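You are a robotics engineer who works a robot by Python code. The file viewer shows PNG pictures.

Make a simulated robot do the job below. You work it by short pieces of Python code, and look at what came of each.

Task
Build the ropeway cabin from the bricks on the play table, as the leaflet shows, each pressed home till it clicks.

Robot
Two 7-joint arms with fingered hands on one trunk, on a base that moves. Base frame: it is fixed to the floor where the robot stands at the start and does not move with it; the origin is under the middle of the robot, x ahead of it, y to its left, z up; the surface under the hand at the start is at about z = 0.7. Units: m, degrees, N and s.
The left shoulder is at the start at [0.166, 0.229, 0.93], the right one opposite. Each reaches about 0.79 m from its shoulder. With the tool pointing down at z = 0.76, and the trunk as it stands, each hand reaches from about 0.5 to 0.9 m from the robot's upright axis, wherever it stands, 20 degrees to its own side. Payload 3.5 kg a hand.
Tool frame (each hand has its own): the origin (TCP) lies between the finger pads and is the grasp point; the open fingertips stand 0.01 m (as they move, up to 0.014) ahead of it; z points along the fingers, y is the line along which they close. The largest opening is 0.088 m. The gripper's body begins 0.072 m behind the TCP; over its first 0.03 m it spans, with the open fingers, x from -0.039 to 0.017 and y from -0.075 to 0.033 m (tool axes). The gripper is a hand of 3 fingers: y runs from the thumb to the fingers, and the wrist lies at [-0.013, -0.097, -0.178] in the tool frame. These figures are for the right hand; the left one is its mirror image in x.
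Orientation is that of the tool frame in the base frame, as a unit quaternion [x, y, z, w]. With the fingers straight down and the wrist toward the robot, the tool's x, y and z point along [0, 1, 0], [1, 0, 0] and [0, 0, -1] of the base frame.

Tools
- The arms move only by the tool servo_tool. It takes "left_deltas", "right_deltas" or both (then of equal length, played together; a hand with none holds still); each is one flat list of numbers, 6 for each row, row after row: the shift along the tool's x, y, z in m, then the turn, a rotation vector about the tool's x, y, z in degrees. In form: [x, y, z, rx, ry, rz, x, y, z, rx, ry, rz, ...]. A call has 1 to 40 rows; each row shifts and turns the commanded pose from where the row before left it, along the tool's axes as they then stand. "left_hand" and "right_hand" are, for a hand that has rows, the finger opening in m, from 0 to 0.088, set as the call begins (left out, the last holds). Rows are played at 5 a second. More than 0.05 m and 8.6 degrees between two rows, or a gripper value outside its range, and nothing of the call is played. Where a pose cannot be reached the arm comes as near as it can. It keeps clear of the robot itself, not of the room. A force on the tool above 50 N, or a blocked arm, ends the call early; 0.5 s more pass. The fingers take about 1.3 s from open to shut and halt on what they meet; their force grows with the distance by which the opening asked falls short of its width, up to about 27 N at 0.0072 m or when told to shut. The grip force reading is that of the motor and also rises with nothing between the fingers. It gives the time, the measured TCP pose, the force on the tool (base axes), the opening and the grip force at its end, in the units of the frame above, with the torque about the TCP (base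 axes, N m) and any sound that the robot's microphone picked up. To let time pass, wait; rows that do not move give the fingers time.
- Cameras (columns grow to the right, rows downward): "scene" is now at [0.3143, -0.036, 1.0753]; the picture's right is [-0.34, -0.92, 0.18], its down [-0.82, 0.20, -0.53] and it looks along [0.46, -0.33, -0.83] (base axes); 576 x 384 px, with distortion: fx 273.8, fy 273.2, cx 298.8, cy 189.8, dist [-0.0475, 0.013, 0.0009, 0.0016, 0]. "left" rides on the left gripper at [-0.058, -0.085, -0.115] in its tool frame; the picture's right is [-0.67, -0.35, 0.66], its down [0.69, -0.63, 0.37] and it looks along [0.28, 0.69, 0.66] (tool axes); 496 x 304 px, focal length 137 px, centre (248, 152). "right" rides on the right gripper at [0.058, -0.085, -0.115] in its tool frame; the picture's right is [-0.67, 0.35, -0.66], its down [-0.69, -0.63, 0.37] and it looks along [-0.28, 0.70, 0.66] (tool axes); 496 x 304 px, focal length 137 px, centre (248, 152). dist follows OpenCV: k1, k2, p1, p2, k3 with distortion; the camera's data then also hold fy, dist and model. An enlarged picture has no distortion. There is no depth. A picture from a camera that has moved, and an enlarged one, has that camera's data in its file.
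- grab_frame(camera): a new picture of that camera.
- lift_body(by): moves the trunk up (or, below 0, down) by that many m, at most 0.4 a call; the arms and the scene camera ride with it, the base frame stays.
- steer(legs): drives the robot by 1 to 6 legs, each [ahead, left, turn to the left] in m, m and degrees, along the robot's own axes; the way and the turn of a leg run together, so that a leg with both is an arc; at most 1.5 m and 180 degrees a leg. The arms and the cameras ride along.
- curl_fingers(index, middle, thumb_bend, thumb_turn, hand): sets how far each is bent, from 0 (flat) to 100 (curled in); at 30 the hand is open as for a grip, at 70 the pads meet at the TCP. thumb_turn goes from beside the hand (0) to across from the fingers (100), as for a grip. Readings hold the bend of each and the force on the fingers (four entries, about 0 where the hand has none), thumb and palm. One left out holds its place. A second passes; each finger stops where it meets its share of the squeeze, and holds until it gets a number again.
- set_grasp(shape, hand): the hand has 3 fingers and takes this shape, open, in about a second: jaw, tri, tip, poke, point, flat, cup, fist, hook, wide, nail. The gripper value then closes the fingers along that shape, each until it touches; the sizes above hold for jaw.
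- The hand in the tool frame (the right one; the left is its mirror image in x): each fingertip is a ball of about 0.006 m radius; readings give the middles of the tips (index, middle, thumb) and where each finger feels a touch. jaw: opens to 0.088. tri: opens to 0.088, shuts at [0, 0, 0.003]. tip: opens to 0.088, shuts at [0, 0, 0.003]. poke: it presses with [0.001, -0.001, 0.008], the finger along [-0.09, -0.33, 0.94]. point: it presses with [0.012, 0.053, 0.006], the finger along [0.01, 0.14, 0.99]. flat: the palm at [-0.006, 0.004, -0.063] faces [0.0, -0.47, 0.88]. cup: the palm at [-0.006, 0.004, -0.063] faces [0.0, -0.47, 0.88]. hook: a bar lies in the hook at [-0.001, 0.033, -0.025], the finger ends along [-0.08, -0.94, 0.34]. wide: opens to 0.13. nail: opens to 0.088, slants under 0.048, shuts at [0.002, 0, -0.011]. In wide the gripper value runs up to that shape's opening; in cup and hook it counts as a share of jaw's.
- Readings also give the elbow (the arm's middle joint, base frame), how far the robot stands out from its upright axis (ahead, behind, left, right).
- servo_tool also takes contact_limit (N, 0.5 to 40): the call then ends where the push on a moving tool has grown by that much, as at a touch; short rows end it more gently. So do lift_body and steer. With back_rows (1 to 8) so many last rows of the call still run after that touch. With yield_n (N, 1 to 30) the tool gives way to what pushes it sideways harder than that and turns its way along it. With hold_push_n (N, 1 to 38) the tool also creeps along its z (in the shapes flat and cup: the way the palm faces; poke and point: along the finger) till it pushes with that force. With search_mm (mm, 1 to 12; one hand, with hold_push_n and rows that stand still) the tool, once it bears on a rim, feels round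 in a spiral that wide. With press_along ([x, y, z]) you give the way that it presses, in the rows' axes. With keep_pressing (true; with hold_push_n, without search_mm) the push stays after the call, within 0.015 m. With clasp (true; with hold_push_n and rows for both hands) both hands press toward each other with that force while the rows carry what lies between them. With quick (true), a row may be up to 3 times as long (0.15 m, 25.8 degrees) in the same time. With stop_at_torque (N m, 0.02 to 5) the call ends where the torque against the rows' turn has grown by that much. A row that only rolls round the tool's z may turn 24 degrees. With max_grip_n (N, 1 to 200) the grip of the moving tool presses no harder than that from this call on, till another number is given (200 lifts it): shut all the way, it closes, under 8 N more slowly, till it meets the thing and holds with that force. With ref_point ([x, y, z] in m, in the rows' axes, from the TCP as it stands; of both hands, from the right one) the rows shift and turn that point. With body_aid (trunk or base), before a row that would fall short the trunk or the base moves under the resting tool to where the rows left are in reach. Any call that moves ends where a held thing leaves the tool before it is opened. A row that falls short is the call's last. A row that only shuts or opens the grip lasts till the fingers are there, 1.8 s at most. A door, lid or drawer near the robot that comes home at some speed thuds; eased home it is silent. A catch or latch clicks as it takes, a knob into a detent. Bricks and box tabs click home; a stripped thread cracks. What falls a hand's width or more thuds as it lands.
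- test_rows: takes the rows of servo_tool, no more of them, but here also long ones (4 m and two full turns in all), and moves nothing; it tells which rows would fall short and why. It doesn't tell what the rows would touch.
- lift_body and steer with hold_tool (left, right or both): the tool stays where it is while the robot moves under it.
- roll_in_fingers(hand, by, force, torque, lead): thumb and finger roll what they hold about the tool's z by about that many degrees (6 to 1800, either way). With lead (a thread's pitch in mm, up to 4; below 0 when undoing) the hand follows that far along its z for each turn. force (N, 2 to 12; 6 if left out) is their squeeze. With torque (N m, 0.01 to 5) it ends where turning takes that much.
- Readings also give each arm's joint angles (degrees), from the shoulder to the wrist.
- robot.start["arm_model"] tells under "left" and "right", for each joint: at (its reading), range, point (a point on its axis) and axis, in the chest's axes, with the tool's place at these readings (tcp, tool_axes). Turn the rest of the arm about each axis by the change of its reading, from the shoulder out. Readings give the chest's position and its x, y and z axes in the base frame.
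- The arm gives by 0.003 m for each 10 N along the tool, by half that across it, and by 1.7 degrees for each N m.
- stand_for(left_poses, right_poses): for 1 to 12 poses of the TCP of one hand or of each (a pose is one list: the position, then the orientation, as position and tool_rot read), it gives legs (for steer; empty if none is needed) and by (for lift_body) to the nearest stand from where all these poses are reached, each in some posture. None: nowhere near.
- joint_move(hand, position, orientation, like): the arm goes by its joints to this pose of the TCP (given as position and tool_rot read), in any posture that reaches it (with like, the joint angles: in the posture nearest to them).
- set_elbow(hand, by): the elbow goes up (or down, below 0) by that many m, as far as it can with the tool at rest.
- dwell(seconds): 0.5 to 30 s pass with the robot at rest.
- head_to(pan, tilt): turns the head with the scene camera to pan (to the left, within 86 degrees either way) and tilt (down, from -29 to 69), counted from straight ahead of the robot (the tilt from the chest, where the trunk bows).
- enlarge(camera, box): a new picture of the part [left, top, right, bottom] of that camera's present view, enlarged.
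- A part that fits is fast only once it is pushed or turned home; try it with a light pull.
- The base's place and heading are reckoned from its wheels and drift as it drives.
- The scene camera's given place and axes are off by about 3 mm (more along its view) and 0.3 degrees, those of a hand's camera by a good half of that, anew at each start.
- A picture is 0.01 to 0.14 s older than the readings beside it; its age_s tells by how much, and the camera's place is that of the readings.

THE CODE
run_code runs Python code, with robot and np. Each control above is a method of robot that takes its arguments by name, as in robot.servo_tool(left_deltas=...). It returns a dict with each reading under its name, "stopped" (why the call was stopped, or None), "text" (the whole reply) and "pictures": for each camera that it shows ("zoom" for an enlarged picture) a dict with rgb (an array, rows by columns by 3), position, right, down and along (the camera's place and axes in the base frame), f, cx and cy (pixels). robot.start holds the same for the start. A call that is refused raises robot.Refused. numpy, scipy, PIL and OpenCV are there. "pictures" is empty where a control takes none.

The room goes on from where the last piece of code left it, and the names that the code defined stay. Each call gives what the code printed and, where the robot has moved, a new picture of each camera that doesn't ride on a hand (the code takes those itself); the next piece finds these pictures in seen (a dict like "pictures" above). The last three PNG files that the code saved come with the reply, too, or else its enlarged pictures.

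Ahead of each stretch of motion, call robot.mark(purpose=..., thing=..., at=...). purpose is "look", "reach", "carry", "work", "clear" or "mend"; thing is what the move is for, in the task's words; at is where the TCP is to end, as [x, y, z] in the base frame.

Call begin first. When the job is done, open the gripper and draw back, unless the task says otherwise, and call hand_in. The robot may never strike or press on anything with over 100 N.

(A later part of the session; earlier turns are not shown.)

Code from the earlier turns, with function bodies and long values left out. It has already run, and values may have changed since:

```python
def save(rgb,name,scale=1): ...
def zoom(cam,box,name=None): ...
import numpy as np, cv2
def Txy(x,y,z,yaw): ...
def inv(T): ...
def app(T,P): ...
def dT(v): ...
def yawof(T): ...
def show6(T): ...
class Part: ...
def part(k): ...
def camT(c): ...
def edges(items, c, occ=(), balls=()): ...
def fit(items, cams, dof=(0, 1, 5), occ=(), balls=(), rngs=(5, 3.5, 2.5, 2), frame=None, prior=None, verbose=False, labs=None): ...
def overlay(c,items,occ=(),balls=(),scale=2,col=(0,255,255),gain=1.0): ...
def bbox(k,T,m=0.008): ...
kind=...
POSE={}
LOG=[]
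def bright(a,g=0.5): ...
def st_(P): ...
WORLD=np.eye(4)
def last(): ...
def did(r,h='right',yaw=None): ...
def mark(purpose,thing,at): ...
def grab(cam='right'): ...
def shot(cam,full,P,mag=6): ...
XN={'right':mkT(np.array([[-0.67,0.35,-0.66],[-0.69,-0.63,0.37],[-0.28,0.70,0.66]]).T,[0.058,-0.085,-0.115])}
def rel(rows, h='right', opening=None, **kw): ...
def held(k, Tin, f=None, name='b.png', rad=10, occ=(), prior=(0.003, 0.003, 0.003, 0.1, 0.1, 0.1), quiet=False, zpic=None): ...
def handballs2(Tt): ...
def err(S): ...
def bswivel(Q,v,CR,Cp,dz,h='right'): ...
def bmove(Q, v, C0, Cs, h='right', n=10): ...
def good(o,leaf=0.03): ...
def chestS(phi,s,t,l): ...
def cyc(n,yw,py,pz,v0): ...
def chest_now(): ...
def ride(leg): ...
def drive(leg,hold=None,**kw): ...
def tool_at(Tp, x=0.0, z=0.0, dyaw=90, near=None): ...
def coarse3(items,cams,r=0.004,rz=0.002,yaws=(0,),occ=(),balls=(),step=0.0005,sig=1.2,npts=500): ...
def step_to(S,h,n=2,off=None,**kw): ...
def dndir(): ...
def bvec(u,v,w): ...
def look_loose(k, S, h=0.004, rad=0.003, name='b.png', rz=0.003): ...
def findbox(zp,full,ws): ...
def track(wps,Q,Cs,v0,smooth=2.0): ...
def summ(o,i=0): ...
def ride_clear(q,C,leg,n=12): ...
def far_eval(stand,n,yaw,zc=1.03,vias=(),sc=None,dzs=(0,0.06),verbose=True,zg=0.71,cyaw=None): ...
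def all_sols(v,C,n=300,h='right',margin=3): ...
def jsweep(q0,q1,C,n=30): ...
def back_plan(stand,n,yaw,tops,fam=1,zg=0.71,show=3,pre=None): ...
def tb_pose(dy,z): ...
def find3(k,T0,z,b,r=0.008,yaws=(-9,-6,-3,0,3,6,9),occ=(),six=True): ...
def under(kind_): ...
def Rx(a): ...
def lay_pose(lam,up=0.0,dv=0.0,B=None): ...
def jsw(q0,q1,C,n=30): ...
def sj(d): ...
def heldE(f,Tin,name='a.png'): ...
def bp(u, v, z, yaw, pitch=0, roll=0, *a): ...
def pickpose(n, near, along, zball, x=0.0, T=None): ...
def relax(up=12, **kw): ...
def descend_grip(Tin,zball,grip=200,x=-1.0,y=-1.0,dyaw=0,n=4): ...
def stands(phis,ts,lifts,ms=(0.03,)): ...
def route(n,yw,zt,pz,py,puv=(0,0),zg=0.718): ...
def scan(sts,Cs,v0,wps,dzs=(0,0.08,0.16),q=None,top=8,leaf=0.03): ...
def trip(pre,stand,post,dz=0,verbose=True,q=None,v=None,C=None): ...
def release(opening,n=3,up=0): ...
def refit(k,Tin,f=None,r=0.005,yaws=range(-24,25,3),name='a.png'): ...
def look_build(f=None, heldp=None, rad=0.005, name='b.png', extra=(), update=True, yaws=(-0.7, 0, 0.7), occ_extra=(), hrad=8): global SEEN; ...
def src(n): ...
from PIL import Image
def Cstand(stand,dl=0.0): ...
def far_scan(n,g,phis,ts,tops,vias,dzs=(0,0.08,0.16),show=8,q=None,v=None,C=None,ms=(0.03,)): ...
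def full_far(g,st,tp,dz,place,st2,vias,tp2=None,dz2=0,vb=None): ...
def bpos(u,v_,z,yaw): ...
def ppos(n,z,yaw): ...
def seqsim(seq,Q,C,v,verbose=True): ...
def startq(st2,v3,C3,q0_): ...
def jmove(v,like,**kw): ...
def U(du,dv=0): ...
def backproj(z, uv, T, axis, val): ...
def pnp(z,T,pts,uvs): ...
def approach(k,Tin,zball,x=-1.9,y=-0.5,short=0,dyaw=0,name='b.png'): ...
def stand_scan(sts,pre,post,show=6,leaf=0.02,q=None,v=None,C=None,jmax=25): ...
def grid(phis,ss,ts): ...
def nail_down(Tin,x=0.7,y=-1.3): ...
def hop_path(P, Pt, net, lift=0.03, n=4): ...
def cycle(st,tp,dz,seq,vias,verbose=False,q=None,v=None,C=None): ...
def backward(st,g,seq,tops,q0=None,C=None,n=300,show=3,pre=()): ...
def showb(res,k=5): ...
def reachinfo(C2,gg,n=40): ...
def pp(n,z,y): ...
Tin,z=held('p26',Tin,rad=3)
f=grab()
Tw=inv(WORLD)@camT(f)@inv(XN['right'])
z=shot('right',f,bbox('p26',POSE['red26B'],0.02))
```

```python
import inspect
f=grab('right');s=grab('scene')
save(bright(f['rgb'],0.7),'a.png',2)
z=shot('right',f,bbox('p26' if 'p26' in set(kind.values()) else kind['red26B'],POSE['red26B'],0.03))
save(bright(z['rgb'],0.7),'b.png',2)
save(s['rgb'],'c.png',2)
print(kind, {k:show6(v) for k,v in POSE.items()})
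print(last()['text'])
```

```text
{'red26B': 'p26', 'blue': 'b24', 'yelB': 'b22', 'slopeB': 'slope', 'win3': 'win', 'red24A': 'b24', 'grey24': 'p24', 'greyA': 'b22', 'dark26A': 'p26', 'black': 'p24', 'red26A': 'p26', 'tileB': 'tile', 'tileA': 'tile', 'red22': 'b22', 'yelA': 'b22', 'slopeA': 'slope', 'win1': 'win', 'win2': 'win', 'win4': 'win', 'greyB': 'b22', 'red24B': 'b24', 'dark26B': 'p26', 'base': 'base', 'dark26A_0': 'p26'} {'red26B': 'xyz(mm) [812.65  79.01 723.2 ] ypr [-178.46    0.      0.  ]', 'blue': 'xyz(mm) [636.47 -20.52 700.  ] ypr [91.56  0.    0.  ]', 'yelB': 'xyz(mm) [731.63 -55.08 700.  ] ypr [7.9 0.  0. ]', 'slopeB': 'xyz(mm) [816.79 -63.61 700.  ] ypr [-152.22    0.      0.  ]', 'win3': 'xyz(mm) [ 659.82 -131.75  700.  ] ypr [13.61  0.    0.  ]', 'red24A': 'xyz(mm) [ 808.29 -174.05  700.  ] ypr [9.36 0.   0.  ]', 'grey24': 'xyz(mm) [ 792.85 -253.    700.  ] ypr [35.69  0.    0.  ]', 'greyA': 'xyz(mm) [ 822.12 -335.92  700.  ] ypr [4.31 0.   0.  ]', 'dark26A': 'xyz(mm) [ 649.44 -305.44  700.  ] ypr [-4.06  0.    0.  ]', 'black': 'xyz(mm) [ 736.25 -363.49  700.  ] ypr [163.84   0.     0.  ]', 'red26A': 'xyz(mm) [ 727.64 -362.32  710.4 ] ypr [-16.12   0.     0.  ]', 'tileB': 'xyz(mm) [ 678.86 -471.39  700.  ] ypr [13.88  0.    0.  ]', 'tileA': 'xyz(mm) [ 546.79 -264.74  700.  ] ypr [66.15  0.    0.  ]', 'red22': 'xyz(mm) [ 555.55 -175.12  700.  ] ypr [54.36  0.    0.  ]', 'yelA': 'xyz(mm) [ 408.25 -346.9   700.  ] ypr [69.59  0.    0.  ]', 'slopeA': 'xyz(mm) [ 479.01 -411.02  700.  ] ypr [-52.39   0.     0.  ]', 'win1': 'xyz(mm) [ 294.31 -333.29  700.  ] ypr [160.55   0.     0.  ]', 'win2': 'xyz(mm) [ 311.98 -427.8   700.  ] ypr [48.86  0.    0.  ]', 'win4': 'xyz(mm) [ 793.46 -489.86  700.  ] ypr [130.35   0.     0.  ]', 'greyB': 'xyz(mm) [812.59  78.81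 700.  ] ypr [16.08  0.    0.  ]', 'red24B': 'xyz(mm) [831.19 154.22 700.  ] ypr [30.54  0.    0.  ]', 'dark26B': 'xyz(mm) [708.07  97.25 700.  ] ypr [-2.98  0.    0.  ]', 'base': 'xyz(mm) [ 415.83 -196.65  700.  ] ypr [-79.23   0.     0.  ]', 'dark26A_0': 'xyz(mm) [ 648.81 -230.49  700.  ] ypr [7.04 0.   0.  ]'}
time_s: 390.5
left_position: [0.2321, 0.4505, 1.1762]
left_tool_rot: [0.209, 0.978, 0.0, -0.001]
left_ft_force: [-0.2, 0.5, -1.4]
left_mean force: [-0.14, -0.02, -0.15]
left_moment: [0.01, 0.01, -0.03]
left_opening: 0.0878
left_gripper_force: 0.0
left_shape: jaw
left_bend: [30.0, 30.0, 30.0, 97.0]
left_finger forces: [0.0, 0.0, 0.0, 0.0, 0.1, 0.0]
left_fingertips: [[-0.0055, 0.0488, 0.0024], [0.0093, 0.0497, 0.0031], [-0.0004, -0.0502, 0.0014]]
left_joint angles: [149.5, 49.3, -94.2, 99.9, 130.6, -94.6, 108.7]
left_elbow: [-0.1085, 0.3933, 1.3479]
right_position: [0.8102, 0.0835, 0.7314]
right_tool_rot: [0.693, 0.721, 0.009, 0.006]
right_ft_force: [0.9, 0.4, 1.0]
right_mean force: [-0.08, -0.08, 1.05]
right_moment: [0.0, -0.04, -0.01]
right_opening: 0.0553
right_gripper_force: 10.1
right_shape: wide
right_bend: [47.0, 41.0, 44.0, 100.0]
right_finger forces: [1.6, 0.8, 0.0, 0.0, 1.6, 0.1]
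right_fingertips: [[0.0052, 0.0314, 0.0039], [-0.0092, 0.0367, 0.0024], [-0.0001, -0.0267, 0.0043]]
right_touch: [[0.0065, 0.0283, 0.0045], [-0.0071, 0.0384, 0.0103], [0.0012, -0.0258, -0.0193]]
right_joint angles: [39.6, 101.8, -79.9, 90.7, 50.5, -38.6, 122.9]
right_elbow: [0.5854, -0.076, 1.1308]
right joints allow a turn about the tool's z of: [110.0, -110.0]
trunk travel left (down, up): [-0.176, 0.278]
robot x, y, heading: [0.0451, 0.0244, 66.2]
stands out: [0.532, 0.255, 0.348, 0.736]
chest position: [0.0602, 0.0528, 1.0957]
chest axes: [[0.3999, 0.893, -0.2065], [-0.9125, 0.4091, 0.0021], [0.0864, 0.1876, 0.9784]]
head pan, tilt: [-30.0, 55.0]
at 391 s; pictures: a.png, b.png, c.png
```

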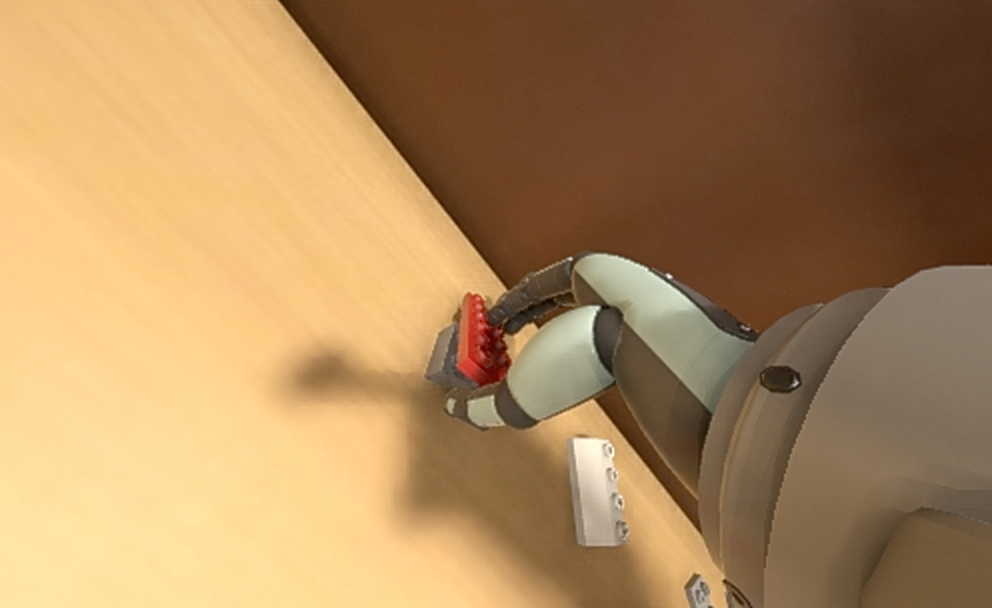

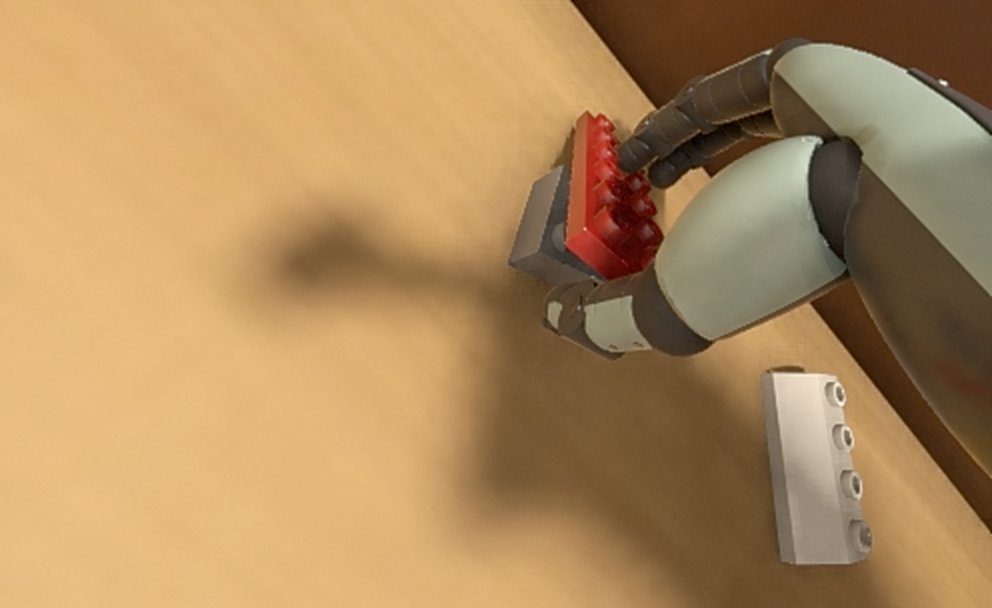

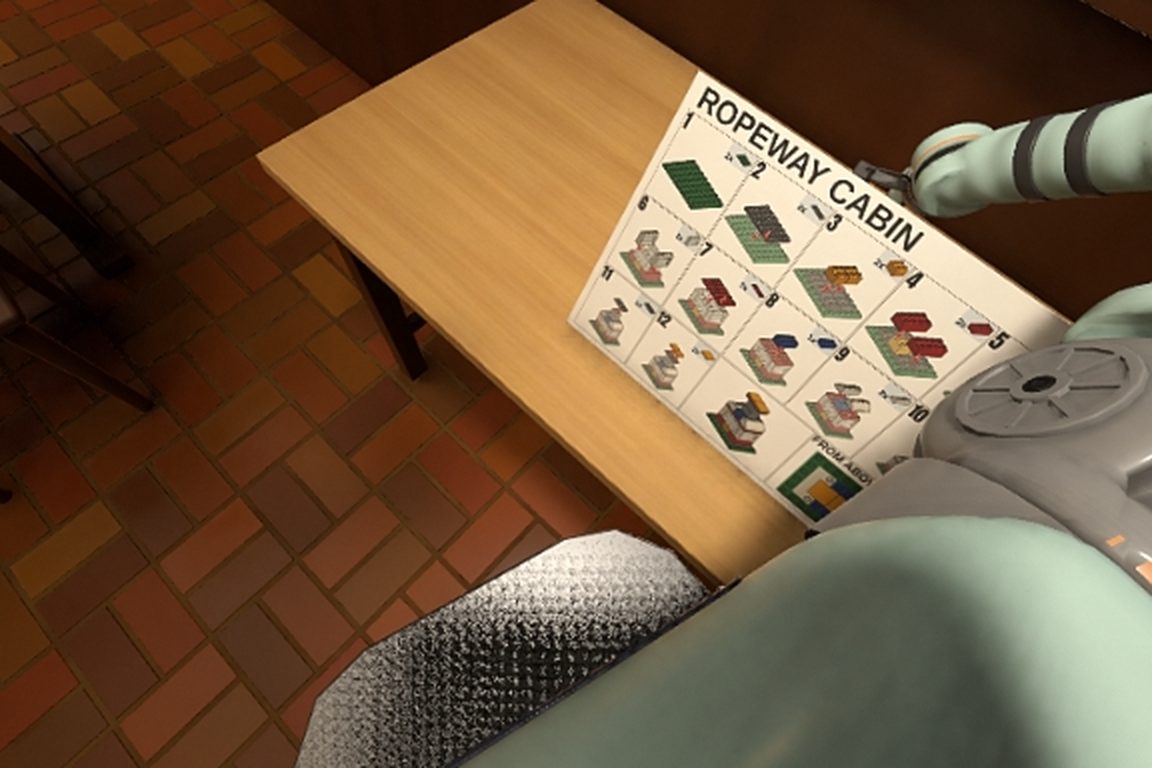

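```python
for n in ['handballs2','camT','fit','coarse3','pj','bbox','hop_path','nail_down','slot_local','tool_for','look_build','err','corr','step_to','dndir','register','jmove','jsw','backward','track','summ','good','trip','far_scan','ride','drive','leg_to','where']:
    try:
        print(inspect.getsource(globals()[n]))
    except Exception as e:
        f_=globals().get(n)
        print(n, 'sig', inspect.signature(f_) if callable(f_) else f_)
z=zoom('right',(205,135,275,205))
z.update({k:f[k] for k in f if k not in z})
print(z.keys(), z['rgb'].shape)
```

```text
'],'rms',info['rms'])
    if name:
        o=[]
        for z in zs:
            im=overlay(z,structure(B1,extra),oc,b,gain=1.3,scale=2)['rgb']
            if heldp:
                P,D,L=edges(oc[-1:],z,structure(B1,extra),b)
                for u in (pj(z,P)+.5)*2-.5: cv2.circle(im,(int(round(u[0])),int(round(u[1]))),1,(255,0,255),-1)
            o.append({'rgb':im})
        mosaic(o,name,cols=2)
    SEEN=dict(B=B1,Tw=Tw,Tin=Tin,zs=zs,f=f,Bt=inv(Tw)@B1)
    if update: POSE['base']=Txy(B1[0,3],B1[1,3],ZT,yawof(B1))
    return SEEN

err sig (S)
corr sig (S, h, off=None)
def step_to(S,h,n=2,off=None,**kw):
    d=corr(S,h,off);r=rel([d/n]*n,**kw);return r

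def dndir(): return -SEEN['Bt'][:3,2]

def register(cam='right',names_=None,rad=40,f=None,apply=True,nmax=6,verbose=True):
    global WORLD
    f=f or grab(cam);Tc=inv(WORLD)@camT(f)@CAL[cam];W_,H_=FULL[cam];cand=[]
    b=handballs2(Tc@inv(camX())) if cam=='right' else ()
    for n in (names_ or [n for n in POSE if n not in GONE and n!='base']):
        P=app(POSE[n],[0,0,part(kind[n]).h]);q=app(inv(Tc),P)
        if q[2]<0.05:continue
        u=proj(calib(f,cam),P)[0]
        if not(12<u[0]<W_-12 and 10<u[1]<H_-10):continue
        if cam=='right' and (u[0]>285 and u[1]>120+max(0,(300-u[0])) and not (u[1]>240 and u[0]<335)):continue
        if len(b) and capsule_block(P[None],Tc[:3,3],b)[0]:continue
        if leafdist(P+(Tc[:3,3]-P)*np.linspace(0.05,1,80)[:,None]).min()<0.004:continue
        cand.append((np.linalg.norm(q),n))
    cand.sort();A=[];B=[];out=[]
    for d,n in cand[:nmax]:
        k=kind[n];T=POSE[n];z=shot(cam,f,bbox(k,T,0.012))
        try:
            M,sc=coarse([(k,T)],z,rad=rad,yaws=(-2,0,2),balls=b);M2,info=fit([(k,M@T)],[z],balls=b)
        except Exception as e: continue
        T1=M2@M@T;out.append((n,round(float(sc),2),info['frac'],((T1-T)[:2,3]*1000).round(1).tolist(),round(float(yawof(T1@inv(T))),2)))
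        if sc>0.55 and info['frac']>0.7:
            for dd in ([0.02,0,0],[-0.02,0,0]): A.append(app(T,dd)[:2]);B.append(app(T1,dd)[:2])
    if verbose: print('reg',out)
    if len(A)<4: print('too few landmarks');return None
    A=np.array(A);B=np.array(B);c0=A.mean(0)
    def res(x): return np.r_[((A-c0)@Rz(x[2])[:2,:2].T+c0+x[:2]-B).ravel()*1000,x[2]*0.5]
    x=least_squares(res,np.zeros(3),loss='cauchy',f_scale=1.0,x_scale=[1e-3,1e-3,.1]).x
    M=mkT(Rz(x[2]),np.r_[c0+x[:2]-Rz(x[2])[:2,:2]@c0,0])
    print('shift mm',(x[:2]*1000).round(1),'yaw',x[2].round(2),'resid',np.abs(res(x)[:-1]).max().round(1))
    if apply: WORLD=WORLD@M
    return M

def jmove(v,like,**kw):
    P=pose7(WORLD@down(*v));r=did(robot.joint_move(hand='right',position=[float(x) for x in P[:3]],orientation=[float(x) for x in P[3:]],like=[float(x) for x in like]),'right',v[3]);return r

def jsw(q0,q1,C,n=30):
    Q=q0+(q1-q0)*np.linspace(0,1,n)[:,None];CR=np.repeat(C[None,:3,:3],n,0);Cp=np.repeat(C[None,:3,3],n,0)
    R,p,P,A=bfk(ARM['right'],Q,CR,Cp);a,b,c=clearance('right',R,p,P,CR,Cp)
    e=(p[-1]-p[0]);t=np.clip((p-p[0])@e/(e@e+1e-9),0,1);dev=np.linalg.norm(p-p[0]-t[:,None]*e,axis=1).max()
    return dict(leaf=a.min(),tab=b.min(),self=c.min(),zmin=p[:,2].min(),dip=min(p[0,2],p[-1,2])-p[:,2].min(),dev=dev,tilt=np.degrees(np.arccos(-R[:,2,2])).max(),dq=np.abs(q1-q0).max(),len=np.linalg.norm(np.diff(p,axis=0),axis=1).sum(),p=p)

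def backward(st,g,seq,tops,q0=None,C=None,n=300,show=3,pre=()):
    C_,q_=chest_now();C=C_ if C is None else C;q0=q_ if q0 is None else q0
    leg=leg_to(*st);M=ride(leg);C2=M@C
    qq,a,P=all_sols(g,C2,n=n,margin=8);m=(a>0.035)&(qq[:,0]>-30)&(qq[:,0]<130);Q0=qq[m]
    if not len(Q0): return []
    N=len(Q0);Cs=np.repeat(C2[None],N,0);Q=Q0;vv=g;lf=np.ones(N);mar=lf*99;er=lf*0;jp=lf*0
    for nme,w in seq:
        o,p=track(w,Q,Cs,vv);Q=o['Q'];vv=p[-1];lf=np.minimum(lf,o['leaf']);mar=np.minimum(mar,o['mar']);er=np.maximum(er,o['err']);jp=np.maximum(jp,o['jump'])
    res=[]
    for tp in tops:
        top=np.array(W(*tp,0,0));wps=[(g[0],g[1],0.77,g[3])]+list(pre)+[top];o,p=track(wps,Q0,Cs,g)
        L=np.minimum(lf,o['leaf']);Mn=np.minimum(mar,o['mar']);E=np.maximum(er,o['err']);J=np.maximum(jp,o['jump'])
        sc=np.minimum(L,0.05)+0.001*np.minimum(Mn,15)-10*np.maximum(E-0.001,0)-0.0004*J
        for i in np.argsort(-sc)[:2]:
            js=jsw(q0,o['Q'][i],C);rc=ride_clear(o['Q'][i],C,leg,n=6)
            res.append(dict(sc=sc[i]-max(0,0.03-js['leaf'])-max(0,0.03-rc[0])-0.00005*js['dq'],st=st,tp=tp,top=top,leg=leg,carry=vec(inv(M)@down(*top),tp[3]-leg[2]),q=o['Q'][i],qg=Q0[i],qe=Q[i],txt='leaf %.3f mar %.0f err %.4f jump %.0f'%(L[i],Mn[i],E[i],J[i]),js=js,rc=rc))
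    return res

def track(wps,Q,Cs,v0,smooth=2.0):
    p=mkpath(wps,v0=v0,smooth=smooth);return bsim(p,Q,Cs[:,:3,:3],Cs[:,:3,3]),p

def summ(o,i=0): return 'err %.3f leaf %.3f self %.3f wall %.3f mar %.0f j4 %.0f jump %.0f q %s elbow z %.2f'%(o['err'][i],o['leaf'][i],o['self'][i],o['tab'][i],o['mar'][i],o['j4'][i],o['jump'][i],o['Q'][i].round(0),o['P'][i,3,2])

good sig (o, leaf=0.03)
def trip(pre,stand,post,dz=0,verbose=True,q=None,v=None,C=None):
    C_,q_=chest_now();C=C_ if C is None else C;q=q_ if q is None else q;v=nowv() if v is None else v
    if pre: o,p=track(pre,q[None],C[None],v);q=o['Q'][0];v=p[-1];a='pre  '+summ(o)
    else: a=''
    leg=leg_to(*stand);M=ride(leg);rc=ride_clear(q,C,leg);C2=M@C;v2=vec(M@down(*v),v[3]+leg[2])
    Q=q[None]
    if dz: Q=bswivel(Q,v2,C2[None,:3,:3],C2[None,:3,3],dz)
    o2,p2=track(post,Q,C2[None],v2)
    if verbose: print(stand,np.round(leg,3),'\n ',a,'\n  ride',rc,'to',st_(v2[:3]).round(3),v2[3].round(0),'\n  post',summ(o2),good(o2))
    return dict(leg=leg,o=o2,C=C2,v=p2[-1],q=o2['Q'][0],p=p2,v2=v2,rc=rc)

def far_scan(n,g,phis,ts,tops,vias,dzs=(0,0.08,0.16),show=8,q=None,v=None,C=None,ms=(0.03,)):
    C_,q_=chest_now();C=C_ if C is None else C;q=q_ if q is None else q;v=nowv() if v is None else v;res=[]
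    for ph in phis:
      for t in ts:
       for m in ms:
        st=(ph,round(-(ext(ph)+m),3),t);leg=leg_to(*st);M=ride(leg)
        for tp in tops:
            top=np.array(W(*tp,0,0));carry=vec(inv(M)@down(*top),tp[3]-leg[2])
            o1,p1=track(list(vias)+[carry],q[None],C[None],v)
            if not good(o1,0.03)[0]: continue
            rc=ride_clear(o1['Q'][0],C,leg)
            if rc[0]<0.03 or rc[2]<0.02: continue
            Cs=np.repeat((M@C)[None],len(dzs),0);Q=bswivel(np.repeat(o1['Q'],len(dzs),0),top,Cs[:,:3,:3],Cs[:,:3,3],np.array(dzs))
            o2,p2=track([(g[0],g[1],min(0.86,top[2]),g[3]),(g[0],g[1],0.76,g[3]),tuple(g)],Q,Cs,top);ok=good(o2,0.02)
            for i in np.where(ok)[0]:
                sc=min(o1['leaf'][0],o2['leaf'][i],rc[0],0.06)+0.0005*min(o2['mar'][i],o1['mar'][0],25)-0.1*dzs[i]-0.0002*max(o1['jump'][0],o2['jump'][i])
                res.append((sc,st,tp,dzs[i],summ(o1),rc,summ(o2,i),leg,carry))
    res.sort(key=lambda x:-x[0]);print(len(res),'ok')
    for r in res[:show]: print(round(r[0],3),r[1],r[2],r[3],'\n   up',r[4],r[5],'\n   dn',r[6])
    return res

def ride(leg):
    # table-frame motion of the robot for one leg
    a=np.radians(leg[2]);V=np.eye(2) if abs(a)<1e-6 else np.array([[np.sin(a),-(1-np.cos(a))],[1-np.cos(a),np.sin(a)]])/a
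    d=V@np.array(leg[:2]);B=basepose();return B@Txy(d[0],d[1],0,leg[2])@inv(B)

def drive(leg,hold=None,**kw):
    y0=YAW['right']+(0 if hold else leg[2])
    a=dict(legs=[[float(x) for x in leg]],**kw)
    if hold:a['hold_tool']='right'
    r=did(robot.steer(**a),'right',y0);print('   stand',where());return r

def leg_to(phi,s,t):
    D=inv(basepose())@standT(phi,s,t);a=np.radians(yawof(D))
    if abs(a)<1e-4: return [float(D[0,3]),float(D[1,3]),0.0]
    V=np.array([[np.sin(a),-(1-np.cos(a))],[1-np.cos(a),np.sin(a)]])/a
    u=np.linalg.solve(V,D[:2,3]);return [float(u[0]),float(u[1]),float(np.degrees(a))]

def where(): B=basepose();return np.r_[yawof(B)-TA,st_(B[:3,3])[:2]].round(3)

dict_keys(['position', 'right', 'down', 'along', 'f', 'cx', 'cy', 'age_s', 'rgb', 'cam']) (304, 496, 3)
at 391 s; pictures: 1252_zoom.png
```

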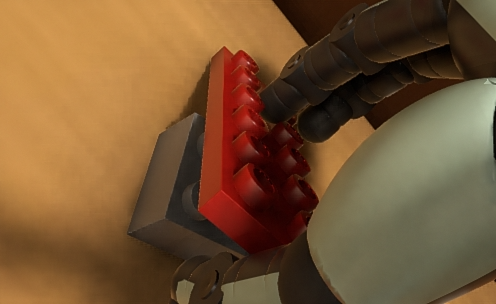

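```python
Tw=inv(WORLD)@camT(f)@inv(XN['right']);b=handballs2(Tw)
T0=Txy(0.830,0.079,0.720,1.5)@dT(np.r_[0,0,0,0,np.radians(28),0])
z=shot('right',f,bbox('p26',T0,0.012))
save(bright(overlay(z,[('p26',T0),('b22',POSE['greyB'])],(),b)['rgb'],0.7),'a.png')
save(bright(z['rgb'],0.6),'b.png',2)
print(show6(T0),show6(Tw))
```

```text
xyz(mm) [830.  79. 720.] ypr [ 1.5 28.   0. ] xyz(mm) [811.81  77.83 734.68] ypr [ 9.1760e+01 -1.1000e-01  1.7868e+02]
at 391 s; pictures: a.png, b.png
```

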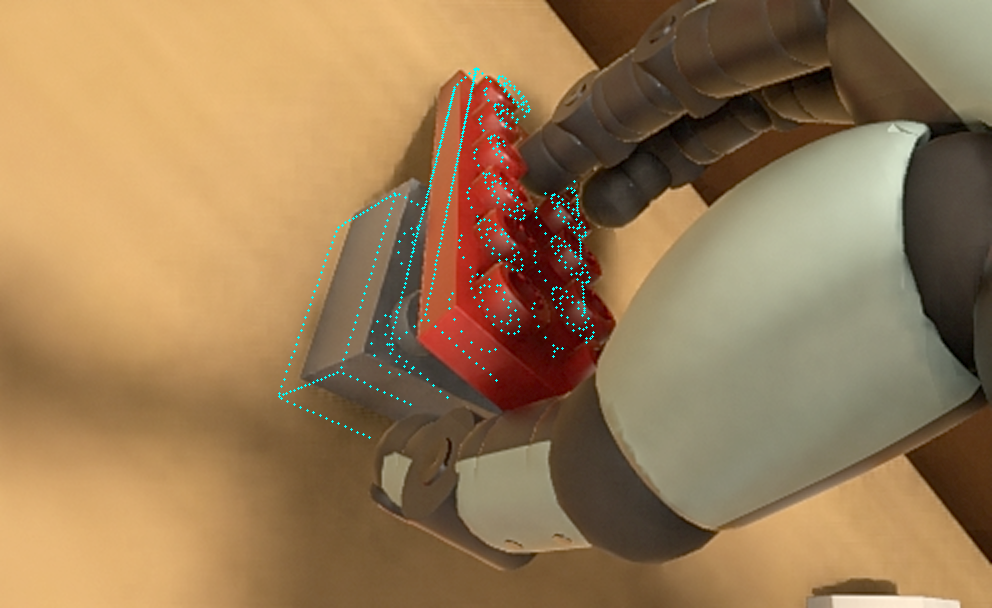

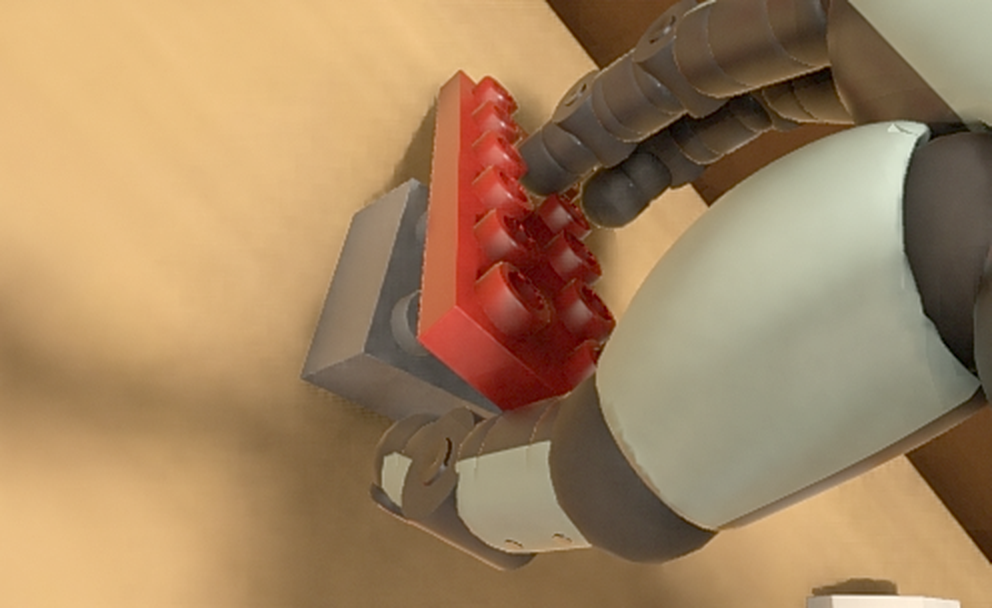

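```python
T1=pnp(z,T0,[(-47.9,15.9,0),(-47.9,15.9,6.4),(47.9,15.9,0),(47.9,15.9,6.4),(-40,8,10.4),(-40,-8,10.4)],[(418,340),(456,304),(440,93),(461,70),(523,295),(598,348)][:4]+[(523,295),(612,372)]) if False else pnp(z,T0,[(-47.9,15.9,0),(-47.9,15.9,6.4),(47.9,15.9,0),(47.9,15.9,6.4),(-40,8,10.4),(-24,-8,10.4),(-8,-8,10.4)],[(418,340),(456,304),(440,93),(461,70),(524,294),(595,307),(581,254)])
print(show6(T1))
M,info=fit([('p26',T1)],[z],dof=range(6),balls=b,rngs=(5,4,3,2.5,2));T2=M@T1;print(show6(T2),info['sd'],info['rms'],info['frac'])
G=pnp(z,POSE['greyB'],[(-15.9,15.9,0),(-15.9,15.9,19.2),(15.9,15.9,19.2),(15.9,15.9,0)],[(302,378),(365,353),(414,179),(356,212)]);print(show6(G))
G2=find3('b22',Txy(G[0,3],G[1,3],0.7,yawof(G)),z,b,r=0.005,occ=[('p26',T2)])
save(bright(overlay(z,[('p26',T2),('b22',G2)],(),b)['rgb'],0.7),'a.png')
for p in [(-.048,.016,0),(-.048,-.016,0),(.048,.016,0),(.048,-.016,0),(0,0,0.004)]: print(p,(app(T2,p)*1000).round(1), st_(app(T2,p)).round(3))
```

```text
res 1.8
xyz(mm) [825.62  80.69 725.96] ypr [ 2.7  32.91  0.22]
xyz(mm) [824.71  81.56 727.48] ypr [ 2.8  32.89  0.04] [0.54 0.2  0.58 0.25 0.13 0.22] 0.54 0.79
res 0.6
xyz(mm) [818.35  77.41 699.45] ypr [17.47 -0.9   0.22]
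Traceback (most recent call last):
  File "code318", line 5, in <module>
    G2=find3('b22',Txy(G[0,3],G[1,3],0.7,yawof(G)),z,b,r=0.005,occ=[('p26',T2)])
  File "code112", line 2, in find3
    M,sc=coarse3([(k,T0)],[z],r=r,rz=0,yaws=yaws,balls=b,step=0.001,occ=occ);T=M@T0
         ~~~~~~~^^^^^^^^^^^^^^^^^^^^^^^^^^^^^^^^^^^^^^^^^^^^^^^^^^^^^^^^^^^^
  File "code63", line 8, in coarse3
    P,D,L=edges(items,c,occ,balls);m=L!=4;P,D=P[m],D[m]
          ~~~~~^^^^^^^^^^^^^^^^^^^
IndexError: only integers, slices (`:`), ellipsis (`...`), numpy.newaxis (`None`) and integer or boolean arrays are valid indices
at 391 s; pictures: none, as the robot has not moved
```

```python
for r in LOG[-14:]:
    print(r['time_s'],r.get('right_shape'),r['right_opening'],r['right_bend'],r['right_fingertips'],r['right_finger forces'])
print(st_(app(T2,[.048,0,0])),st_(app(T2,[.048,-.016,0])))
```

```text
371.1 nail 0.0426 [58.0, 93.0, 38.0, 100.0] [[0.0014, 0.026, -0.0102], [-0.0076, -0.0038, -0.0396], [-0.0006, -0.0282, -0.0122]] [0.4, 0.0, 0.0, 0.1, 0.1, 0.0]
373.1 nail 0.0275 [70.0, 98.0, 48.0, 100.0] [[0.0005, 0.018, -0.0114], [-0.0079, -0.0026, -0.0445], [0.0012, -0.0216, -0.0111]] [5.9, 0.0, 0.0, 0.1, 5.9, 0.0]
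374.8 nail 0.0265 [70.0, 98.0, 49.0, 100.0] [[0.0026, 0.0182, -0.0113], [-0.0073, -0.0032, -0.045], [0.0014, -0.0212, -0.0105]] [4.7, 0.0, 0.0, 0.0, 3.1, 0.0]
375.3 nail 0.0271 [70.0, 98.0, 50.0, 100.0] [[0.0009, 0.0182, -0.011], [-0.0073, -0.0032, -0.045], [0.0014, -0.0202, -0.012]] [8.6, 0.0, 0.0, 0.1, 5.3, 0.0]
377.6 nail 0.0462 [56.0, 93.0, 38.0, 100.0] [[0.0, 0.0291, -0.0112], [-0.0078, -0.0022, -0.0403], [0.0011, -0.0301, -0.0115]] [0.0, 0.0, 0.0, 0.0, 0.0, 0.1]
378.5 wide 0.129 [15.0, 17.0, 0.0, 100.0] [[0.0042, 0.0687, -0.0105], [-0.0101, 0.069, -0.0099], [0.0003, -0.0696, -0.0111]] [0.0, 0.0, 0.0, 0.1, 0.0, 0.0]
381.8 wide 0.1105 [23.0, 23.0, 0.0, 100.0] [[0.0054, 0.0599, -0.0063], [-0.0094, 0.0614, -0.0039], [-0.0003, -0.0611, -0.0046]] [0.0, 0.0, 0.0, 0.0, 0.1, 0.1]
382.9 wide 0.1058 [25.0, 24.0, 2.0, 100.0] [[0.0052, 0.0564, -0.0021], [-0.0087, 0.0583, -0.0013], [-0.0001, -0.0571, -0.0029]] [0.0, 0.0, 0.0, 0.0, 0.1, 0.2]
383.4 wide 0.1035 [24.0, 24.0, 3.0, 100.0] [[0.0046, 0.0583, -0.0031], [-0.0087, 0.0592, -0.0011], [0.0003, -0.059, -0.003]] [0.0, 0.1, 0.0, 0.1, 0.1, 0.1]
385.8 wide 0.0841 [28.0, 29.0, 35.0, 97.0] [[0.0055, 0.0516, 0.0019], [-0.0081, 0.0521, 0.0021], [-0.0003, -0.0516, 0.0]] [7.2, 3.9, 0.0, 0.1, 12.0, 0.1]
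386.5 wide 0.0833 [28.0, 29.0, 35.0, 97.0] [[0.0051, 0.0506, 0.0023], [-0.0081, 0.0521, 0.0021], [0.0014, -0.0515, -0.0002]] [7.5, 3.4, 0.0, 0.0, 10.9, 0.1]
387.8 wide 0.0914 [30.0, 29.0, 35.0, 97.0] [[0.0051, 0.0506, 0.0023], [-0.009, 0.0503, 0.0019], [-0.0014, -0.0531, 0.0006]] [6.9, 3.0, 0.0, 0.0, 9.9, 0.0]
388.4 wide 0.0904 [30.0, 29.0, 28.0, 97.0] [[0.0053, 0.05, 0.003], [-0.009, 0.0503, 0.0019], [-0.0014, -0.0531, 0.0006]] [6.6, 2.8, 0.0, 0.0, 9.2, 0.0]
390.5 wide 0.0553 [47.0, 41.0, 44.0, 100.0] [[0.0052, 0.0314, 0.0039], [-0.0092, 0.0367, 0.0024], [-0.0001, -0.0267, 0.0043]] [1.6, 0.8, 0.0, 0.0, 1.6, 0.1]
[0.57052052 0.62803628 0.70141968] [0.5730731  0.61224121 0.70141144]
at 391 s; pictures: none, as the robot has not moved
```

```python
mark('mend','red 2x6 plate',(0.812,0.080,0.75))
r=did(robot.curl_fingers(hand='right',thumb_bend=18))
print(r['right_bend'],r['right_fingertips'],r['right_finger forces'],r.get('right_touch'))
f=grab();z=shot('right',f,bbox('p26',T0,0.012));save(bright(overlay(z,[('p26',T2)],(),())['rgb'],0.7),'a.png')
```

```text
t=391.9 stop=None | tcp [811.4  79.6 731.4] ypr [ 1.82 -1.06  0.22] | F [-0.2, -0.8, 0.0] M [0.03, 0.0, 0.02] | open 0.0635 grip 0.1 ff [0.1, 0.0, 0.1, 0.1, 0.0, 0.0]
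   q [39.6, 101.7, -79.9, 90.7, 50.6, -38.5, 122.8] elbow [0.5873, -0.0755, 1.1303] clear [0.088, 0.066, 0.26] chest [0.0599, 0.0528, 1.0957] tips [[0.0052, 0.0314, 0.0039], [-0.0113, 0.0342, 0.0032], [-0.004, -0.0468, 0.0021]]
   * left_mean force : [0.14, 0.13, 0.09]
   * right_mean force : [0.04, -0.09, 0.42]
[47.0, 44.0, 32.0, 100.0] [[0.0052, 0.0314, 0.0039], [-0.0113, 0.0342, 0.0032], [-0.004, -0.0468, 0.0021]] [0.1, 0.0, 0.1, 0.1, 0.0, 0.0] None
Traceback (most recent call last):
  File "code320", line 4, in <module>
    f=grab();z=shot('right',f,bbox('p26',T0,0.012));save(bright(overlay(z,[('p26',T2)],(),())['rgb'],0.7),'a.png')
                                                                ~~~~~~~^^^^^^^^^^^^^^^^^^^^^^
IndexError: only integers, slices (`:`), ellipsis (`...`), numpy.newaxis (`None`) and integer or boolean arrays are valid indices
at 392 s; pictures: scene, 1256_zoom.png
```

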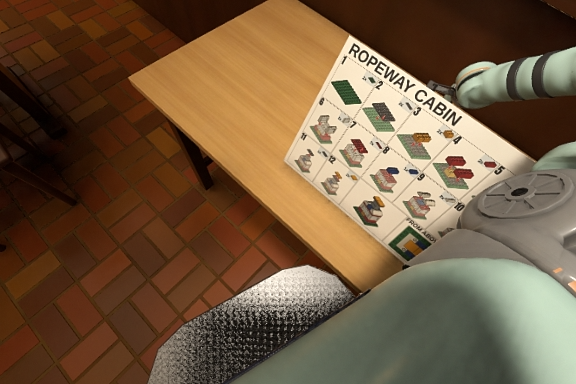

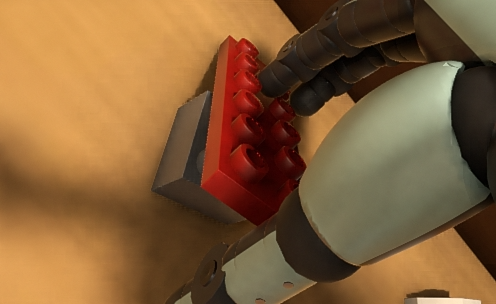

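```python
import dis,types
Gpose=G
def uses(fn,name):
    def rec(c): return name in c.co_names or any(rec(k) for k in c.co_consts if isinstance(k,types.CodeType))
    return rec(fn.__code__)
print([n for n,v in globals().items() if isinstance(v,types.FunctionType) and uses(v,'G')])
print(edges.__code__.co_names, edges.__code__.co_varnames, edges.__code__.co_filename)
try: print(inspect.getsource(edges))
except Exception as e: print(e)
import traceback
try: edges([('p26',T2)],z,(),())
except Exception as e: traceback.print_exc()
```

```text
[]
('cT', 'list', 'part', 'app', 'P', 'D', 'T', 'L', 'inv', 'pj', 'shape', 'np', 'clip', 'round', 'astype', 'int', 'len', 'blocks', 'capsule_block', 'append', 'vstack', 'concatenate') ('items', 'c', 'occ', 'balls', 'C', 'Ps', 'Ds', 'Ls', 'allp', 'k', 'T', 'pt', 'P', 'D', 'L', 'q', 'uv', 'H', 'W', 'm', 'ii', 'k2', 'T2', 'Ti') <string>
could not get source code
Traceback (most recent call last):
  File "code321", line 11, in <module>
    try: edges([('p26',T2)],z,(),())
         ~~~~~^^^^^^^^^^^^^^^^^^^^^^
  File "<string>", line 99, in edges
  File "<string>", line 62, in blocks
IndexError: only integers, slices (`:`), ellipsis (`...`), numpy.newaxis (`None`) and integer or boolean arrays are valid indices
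at 392 s; pictures: none, as the robot has not moved
```

```python
pt=part('p26');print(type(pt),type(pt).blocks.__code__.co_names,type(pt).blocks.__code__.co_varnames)
dis.dis(type(pt).blocks)
```

```text
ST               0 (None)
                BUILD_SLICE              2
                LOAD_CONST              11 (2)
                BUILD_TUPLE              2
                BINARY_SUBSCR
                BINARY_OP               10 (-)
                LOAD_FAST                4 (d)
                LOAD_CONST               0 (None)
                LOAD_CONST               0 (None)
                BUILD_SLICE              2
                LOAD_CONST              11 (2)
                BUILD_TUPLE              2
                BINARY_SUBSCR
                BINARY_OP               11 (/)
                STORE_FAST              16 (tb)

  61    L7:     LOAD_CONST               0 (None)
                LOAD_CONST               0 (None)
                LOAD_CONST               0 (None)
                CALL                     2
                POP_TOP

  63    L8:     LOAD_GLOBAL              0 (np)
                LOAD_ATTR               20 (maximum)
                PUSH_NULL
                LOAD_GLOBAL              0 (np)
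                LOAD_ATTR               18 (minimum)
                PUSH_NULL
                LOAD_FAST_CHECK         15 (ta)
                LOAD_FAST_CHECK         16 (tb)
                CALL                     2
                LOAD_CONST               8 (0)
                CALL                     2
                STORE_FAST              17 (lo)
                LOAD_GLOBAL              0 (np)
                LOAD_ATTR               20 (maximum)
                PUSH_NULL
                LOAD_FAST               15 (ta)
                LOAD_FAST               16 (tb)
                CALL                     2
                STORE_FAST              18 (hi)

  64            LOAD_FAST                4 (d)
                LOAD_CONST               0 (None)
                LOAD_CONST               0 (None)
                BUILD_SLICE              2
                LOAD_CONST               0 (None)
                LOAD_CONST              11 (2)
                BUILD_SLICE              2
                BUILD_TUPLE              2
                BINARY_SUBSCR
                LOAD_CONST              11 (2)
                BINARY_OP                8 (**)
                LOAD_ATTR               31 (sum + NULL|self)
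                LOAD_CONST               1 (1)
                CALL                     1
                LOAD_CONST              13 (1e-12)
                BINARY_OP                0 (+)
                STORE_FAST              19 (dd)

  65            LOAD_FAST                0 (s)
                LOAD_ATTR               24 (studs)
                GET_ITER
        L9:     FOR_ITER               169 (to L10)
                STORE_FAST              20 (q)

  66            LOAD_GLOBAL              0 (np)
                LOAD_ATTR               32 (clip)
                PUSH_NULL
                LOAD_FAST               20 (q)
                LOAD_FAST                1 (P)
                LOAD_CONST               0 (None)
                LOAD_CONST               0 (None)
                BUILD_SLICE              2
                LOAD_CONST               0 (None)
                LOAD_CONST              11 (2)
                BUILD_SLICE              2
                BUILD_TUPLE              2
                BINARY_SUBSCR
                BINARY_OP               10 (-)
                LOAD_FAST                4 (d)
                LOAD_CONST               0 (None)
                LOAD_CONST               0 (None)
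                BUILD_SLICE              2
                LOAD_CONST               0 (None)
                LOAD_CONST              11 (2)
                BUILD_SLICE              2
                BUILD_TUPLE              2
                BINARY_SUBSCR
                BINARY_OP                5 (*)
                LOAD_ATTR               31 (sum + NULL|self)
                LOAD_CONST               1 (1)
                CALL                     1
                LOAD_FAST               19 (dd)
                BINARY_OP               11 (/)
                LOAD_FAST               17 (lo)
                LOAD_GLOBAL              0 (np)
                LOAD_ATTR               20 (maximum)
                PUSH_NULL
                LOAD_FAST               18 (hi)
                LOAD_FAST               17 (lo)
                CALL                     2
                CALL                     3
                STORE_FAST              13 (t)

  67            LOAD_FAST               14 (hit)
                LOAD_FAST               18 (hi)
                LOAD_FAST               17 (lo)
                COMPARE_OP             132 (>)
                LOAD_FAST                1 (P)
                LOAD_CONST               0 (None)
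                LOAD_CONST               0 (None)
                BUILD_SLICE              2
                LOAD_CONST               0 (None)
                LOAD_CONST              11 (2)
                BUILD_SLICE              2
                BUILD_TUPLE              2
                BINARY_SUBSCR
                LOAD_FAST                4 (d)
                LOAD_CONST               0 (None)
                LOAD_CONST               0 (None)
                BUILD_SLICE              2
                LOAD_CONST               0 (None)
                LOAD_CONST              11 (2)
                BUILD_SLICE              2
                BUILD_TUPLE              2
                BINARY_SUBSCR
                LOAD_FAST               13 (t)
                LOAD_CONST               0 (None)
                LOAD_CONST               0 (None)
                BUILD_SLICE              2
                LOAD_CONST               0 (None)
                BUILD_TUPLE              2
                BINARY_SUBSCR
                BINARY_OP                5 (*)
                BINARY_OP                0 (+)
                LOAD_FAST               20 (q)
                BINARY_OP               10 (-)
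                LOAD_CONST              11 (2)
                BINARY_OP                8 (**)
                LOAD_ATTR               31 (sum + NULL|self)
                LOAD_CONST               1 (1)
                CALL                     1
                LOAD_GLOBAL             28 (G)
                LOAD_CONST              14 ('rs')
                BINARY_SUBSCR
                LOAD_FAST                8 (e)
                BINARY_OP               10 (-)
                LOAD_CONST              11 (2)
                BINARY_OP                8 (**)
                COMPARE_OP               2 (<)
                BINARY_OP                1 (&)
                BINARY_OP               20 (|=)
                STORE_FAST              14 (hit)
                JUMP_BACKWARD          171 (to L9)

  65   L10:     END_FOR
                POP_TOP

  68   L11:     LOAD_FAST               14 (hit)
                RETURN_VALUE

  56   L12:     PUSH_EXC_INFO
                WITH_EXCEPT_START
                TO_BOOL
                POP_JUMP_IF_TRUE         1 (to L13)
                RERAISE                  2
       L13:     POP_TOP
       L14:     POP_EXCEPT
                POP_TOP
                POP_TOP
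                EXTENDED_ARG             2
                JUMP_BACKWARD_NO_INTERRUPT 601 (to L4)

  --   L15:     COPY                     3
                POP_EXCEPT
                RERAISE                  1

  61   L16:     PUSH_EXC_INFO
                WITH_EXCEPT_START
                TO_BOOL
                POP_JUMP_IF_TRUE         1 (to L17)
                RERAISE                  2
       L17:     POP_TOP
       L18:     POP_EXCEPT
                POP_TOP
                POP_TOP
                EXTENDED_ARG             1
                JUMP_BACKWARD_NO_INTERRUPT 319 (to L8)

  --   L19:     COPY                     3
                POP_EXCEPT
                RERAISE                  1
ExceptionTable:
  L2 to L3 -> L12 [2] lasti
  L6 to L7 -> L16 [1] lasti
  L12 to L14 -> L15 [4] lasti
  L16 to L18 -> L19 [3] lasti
at 392 s; pictures: none, as the robot has not moved
```

```python
keys={}
def scan(c,name):
    ins=list(dis.get_instructions(c))
    for a,b_ in zip(ins,ins[1:]):
        if a.opname=='LOAD_GLOBAL' and a.argval=='G': keys.setdefault(str(b_.argval),set()).add(name)
    for k in c.co_consts:
        if isinstance(k,types.CodeType): scan(k,name)
for n_,v in list(globals().items()):
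    if isinstance(v,types.FunctionType): scan(v.__code__,n_)
    elif isinstance(v,type):
        for m_,w in vars(v).items():
            if isinstance(w,types.FunctionType): scan(w.__code__,n_+'.'+m_)
print(keys)
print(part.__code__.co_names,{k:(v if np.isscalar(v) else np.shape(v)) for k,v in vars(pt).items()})
P_=pt.P;m=(pt.L==1) 
for L in np.unique(pt.L):
    q=pt.P[pt.L==L];d=np.linalg.norm(q[:,None,:2]-np.array(pt.studs)[None],axis=2).min(1);print(L,len(q),q[:,2].min(),q[:,2].max(),d.min(),d.max(),np.abs(q[:,:2]).max(0))
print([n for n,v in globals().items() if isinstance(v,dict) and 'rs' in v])
import gc
print([o for o in gc.get_objects() if type(o) is dict and 'rs' in o and len(o)<15][:3])
```

```text
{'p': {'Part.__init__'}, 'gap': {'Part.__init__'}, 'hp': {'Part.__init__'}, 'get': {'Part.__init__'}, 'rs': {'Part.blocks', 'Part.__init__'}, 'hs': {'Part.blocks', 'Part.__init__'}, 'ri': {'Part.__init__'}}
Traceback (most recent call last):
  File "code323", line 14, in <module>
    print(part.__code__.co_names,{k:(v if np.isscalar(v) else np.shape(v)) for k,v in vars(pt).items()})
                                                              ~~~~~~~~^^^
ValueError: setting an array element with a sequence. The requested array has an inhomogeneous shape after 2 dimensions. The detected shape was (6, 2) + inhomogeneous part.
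at 392 s; pictures: none, as the robot has not moved
```

```python
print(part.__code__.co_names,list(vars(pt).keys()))
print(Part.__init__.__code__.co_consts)
for kk in ['p26','b24','b22','slope','tile','p24','win','base']:
    try: pp=part(kk)
    except Exception as e: print(kk,'not cached',e);continue
    print(kk,'h',pp.h)
    for L in np.unique(pp.L):
        q=pp.P[pp.L==L];d=np.linalg.norm(q[:,None,:2]-np.array(pp.studs)[None],axis=2).min(1) if len(pp.studs) else np.zeros(1)
        if kk in('p26','slope'):print('  ',L,len(q),np.round([q[:,2].min(),q[:,2].max(),d.min(),d.max()],5),np.abs(q[:,:2]).max(0).round(5))
ins=list(dis.get_instructions(Part.__init__.__code__))
for i,a in enumerate(ins):
    if a.opname=='LOAD_GLOBAL' and a.argval=='G': print([str(x.argval) for x in ins[i:i+5]])
```

```text
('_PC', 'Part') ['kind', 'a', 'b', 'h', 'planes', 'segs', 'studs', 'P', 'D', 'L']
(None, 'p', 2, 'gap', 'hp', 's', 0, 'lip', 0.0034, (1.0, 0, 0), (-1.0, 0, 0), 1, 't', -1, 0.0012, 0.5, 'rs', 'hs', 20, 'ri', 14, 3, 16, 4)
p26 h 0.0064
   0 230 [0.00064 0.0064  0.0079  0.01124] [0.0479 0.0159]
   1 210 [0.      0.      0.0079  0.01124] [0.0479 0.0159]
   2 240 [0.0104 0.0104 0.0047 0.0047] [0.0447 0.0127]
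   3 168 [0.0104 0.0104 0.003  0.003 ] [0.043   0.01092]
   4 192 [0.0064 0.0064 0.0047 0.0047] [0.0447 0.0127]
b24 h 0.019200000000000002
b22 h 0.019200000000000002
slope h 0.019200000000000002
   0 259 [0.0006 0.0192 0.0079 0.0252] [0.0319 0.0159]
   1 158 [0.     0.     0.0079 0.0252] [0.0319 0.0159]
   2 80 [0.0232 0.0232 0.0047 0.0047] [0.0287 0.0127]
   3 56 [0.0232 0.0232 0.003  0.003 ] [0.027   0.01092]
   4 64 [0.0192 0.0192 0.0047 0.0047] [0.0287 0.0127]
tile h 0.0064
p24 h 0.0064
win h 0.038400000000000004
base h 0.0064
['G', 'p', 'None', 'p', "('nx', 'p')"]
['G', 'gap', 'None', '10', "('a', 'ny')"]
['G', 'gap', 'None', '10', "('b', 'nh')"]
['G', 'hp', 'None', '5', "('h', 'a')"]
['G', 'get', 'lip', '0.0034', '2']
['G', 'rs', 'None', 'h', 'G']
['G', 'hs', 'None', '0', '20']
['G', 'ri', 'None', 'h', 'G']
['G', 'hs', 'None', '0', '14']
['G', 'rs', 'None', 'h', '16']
at 392 s; pictures: none, as the robot has not moved
```

```python
G=dict(p=0.016,gap=0.0001,hp=0.0064,rs=0.0047,hs=0.004,ri=0.003)
Tw=inv(WORLD)@camT(f)@inv(XN['right']);b=handballs2(Tw)
M,info=fit([('p26',T2)],[z],dof=range(6),balls=b,rngs=(8,5,4,3,2.5,2));T3=M@T2;print(show6(T3),info['sd'],info['rms'],info['frac'])
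G2=find3('b22',Txy(Gpose[0,3],Gpose[1,3],0.7,yawof(Gpose)),z,b,r=0.005,occ=[('p26',T3)])
save(bright(overlay(z,[('p26',T3),('b22',G2)],(),b)['rgb'],0.7),'a.png')
```

```text
xyz(mm) [826.25  81.37 726.03] ypr [ 1.85 32.59 -5.46] [0.98 0.31 1.07 0.36 0.21 0.31] 0.62 0.54
b22 sc 0.90 xyz(mm) [816.95  77.31 700.  ] ypr [16.59  0.    0.  ] frac 0.84 rms 0.42
    6dof xyz(mm) [816.64  77.55 700.68] ypr [16.59 -0.33  0.04] rms 0.36
at 392 s; pictures: a.png
```

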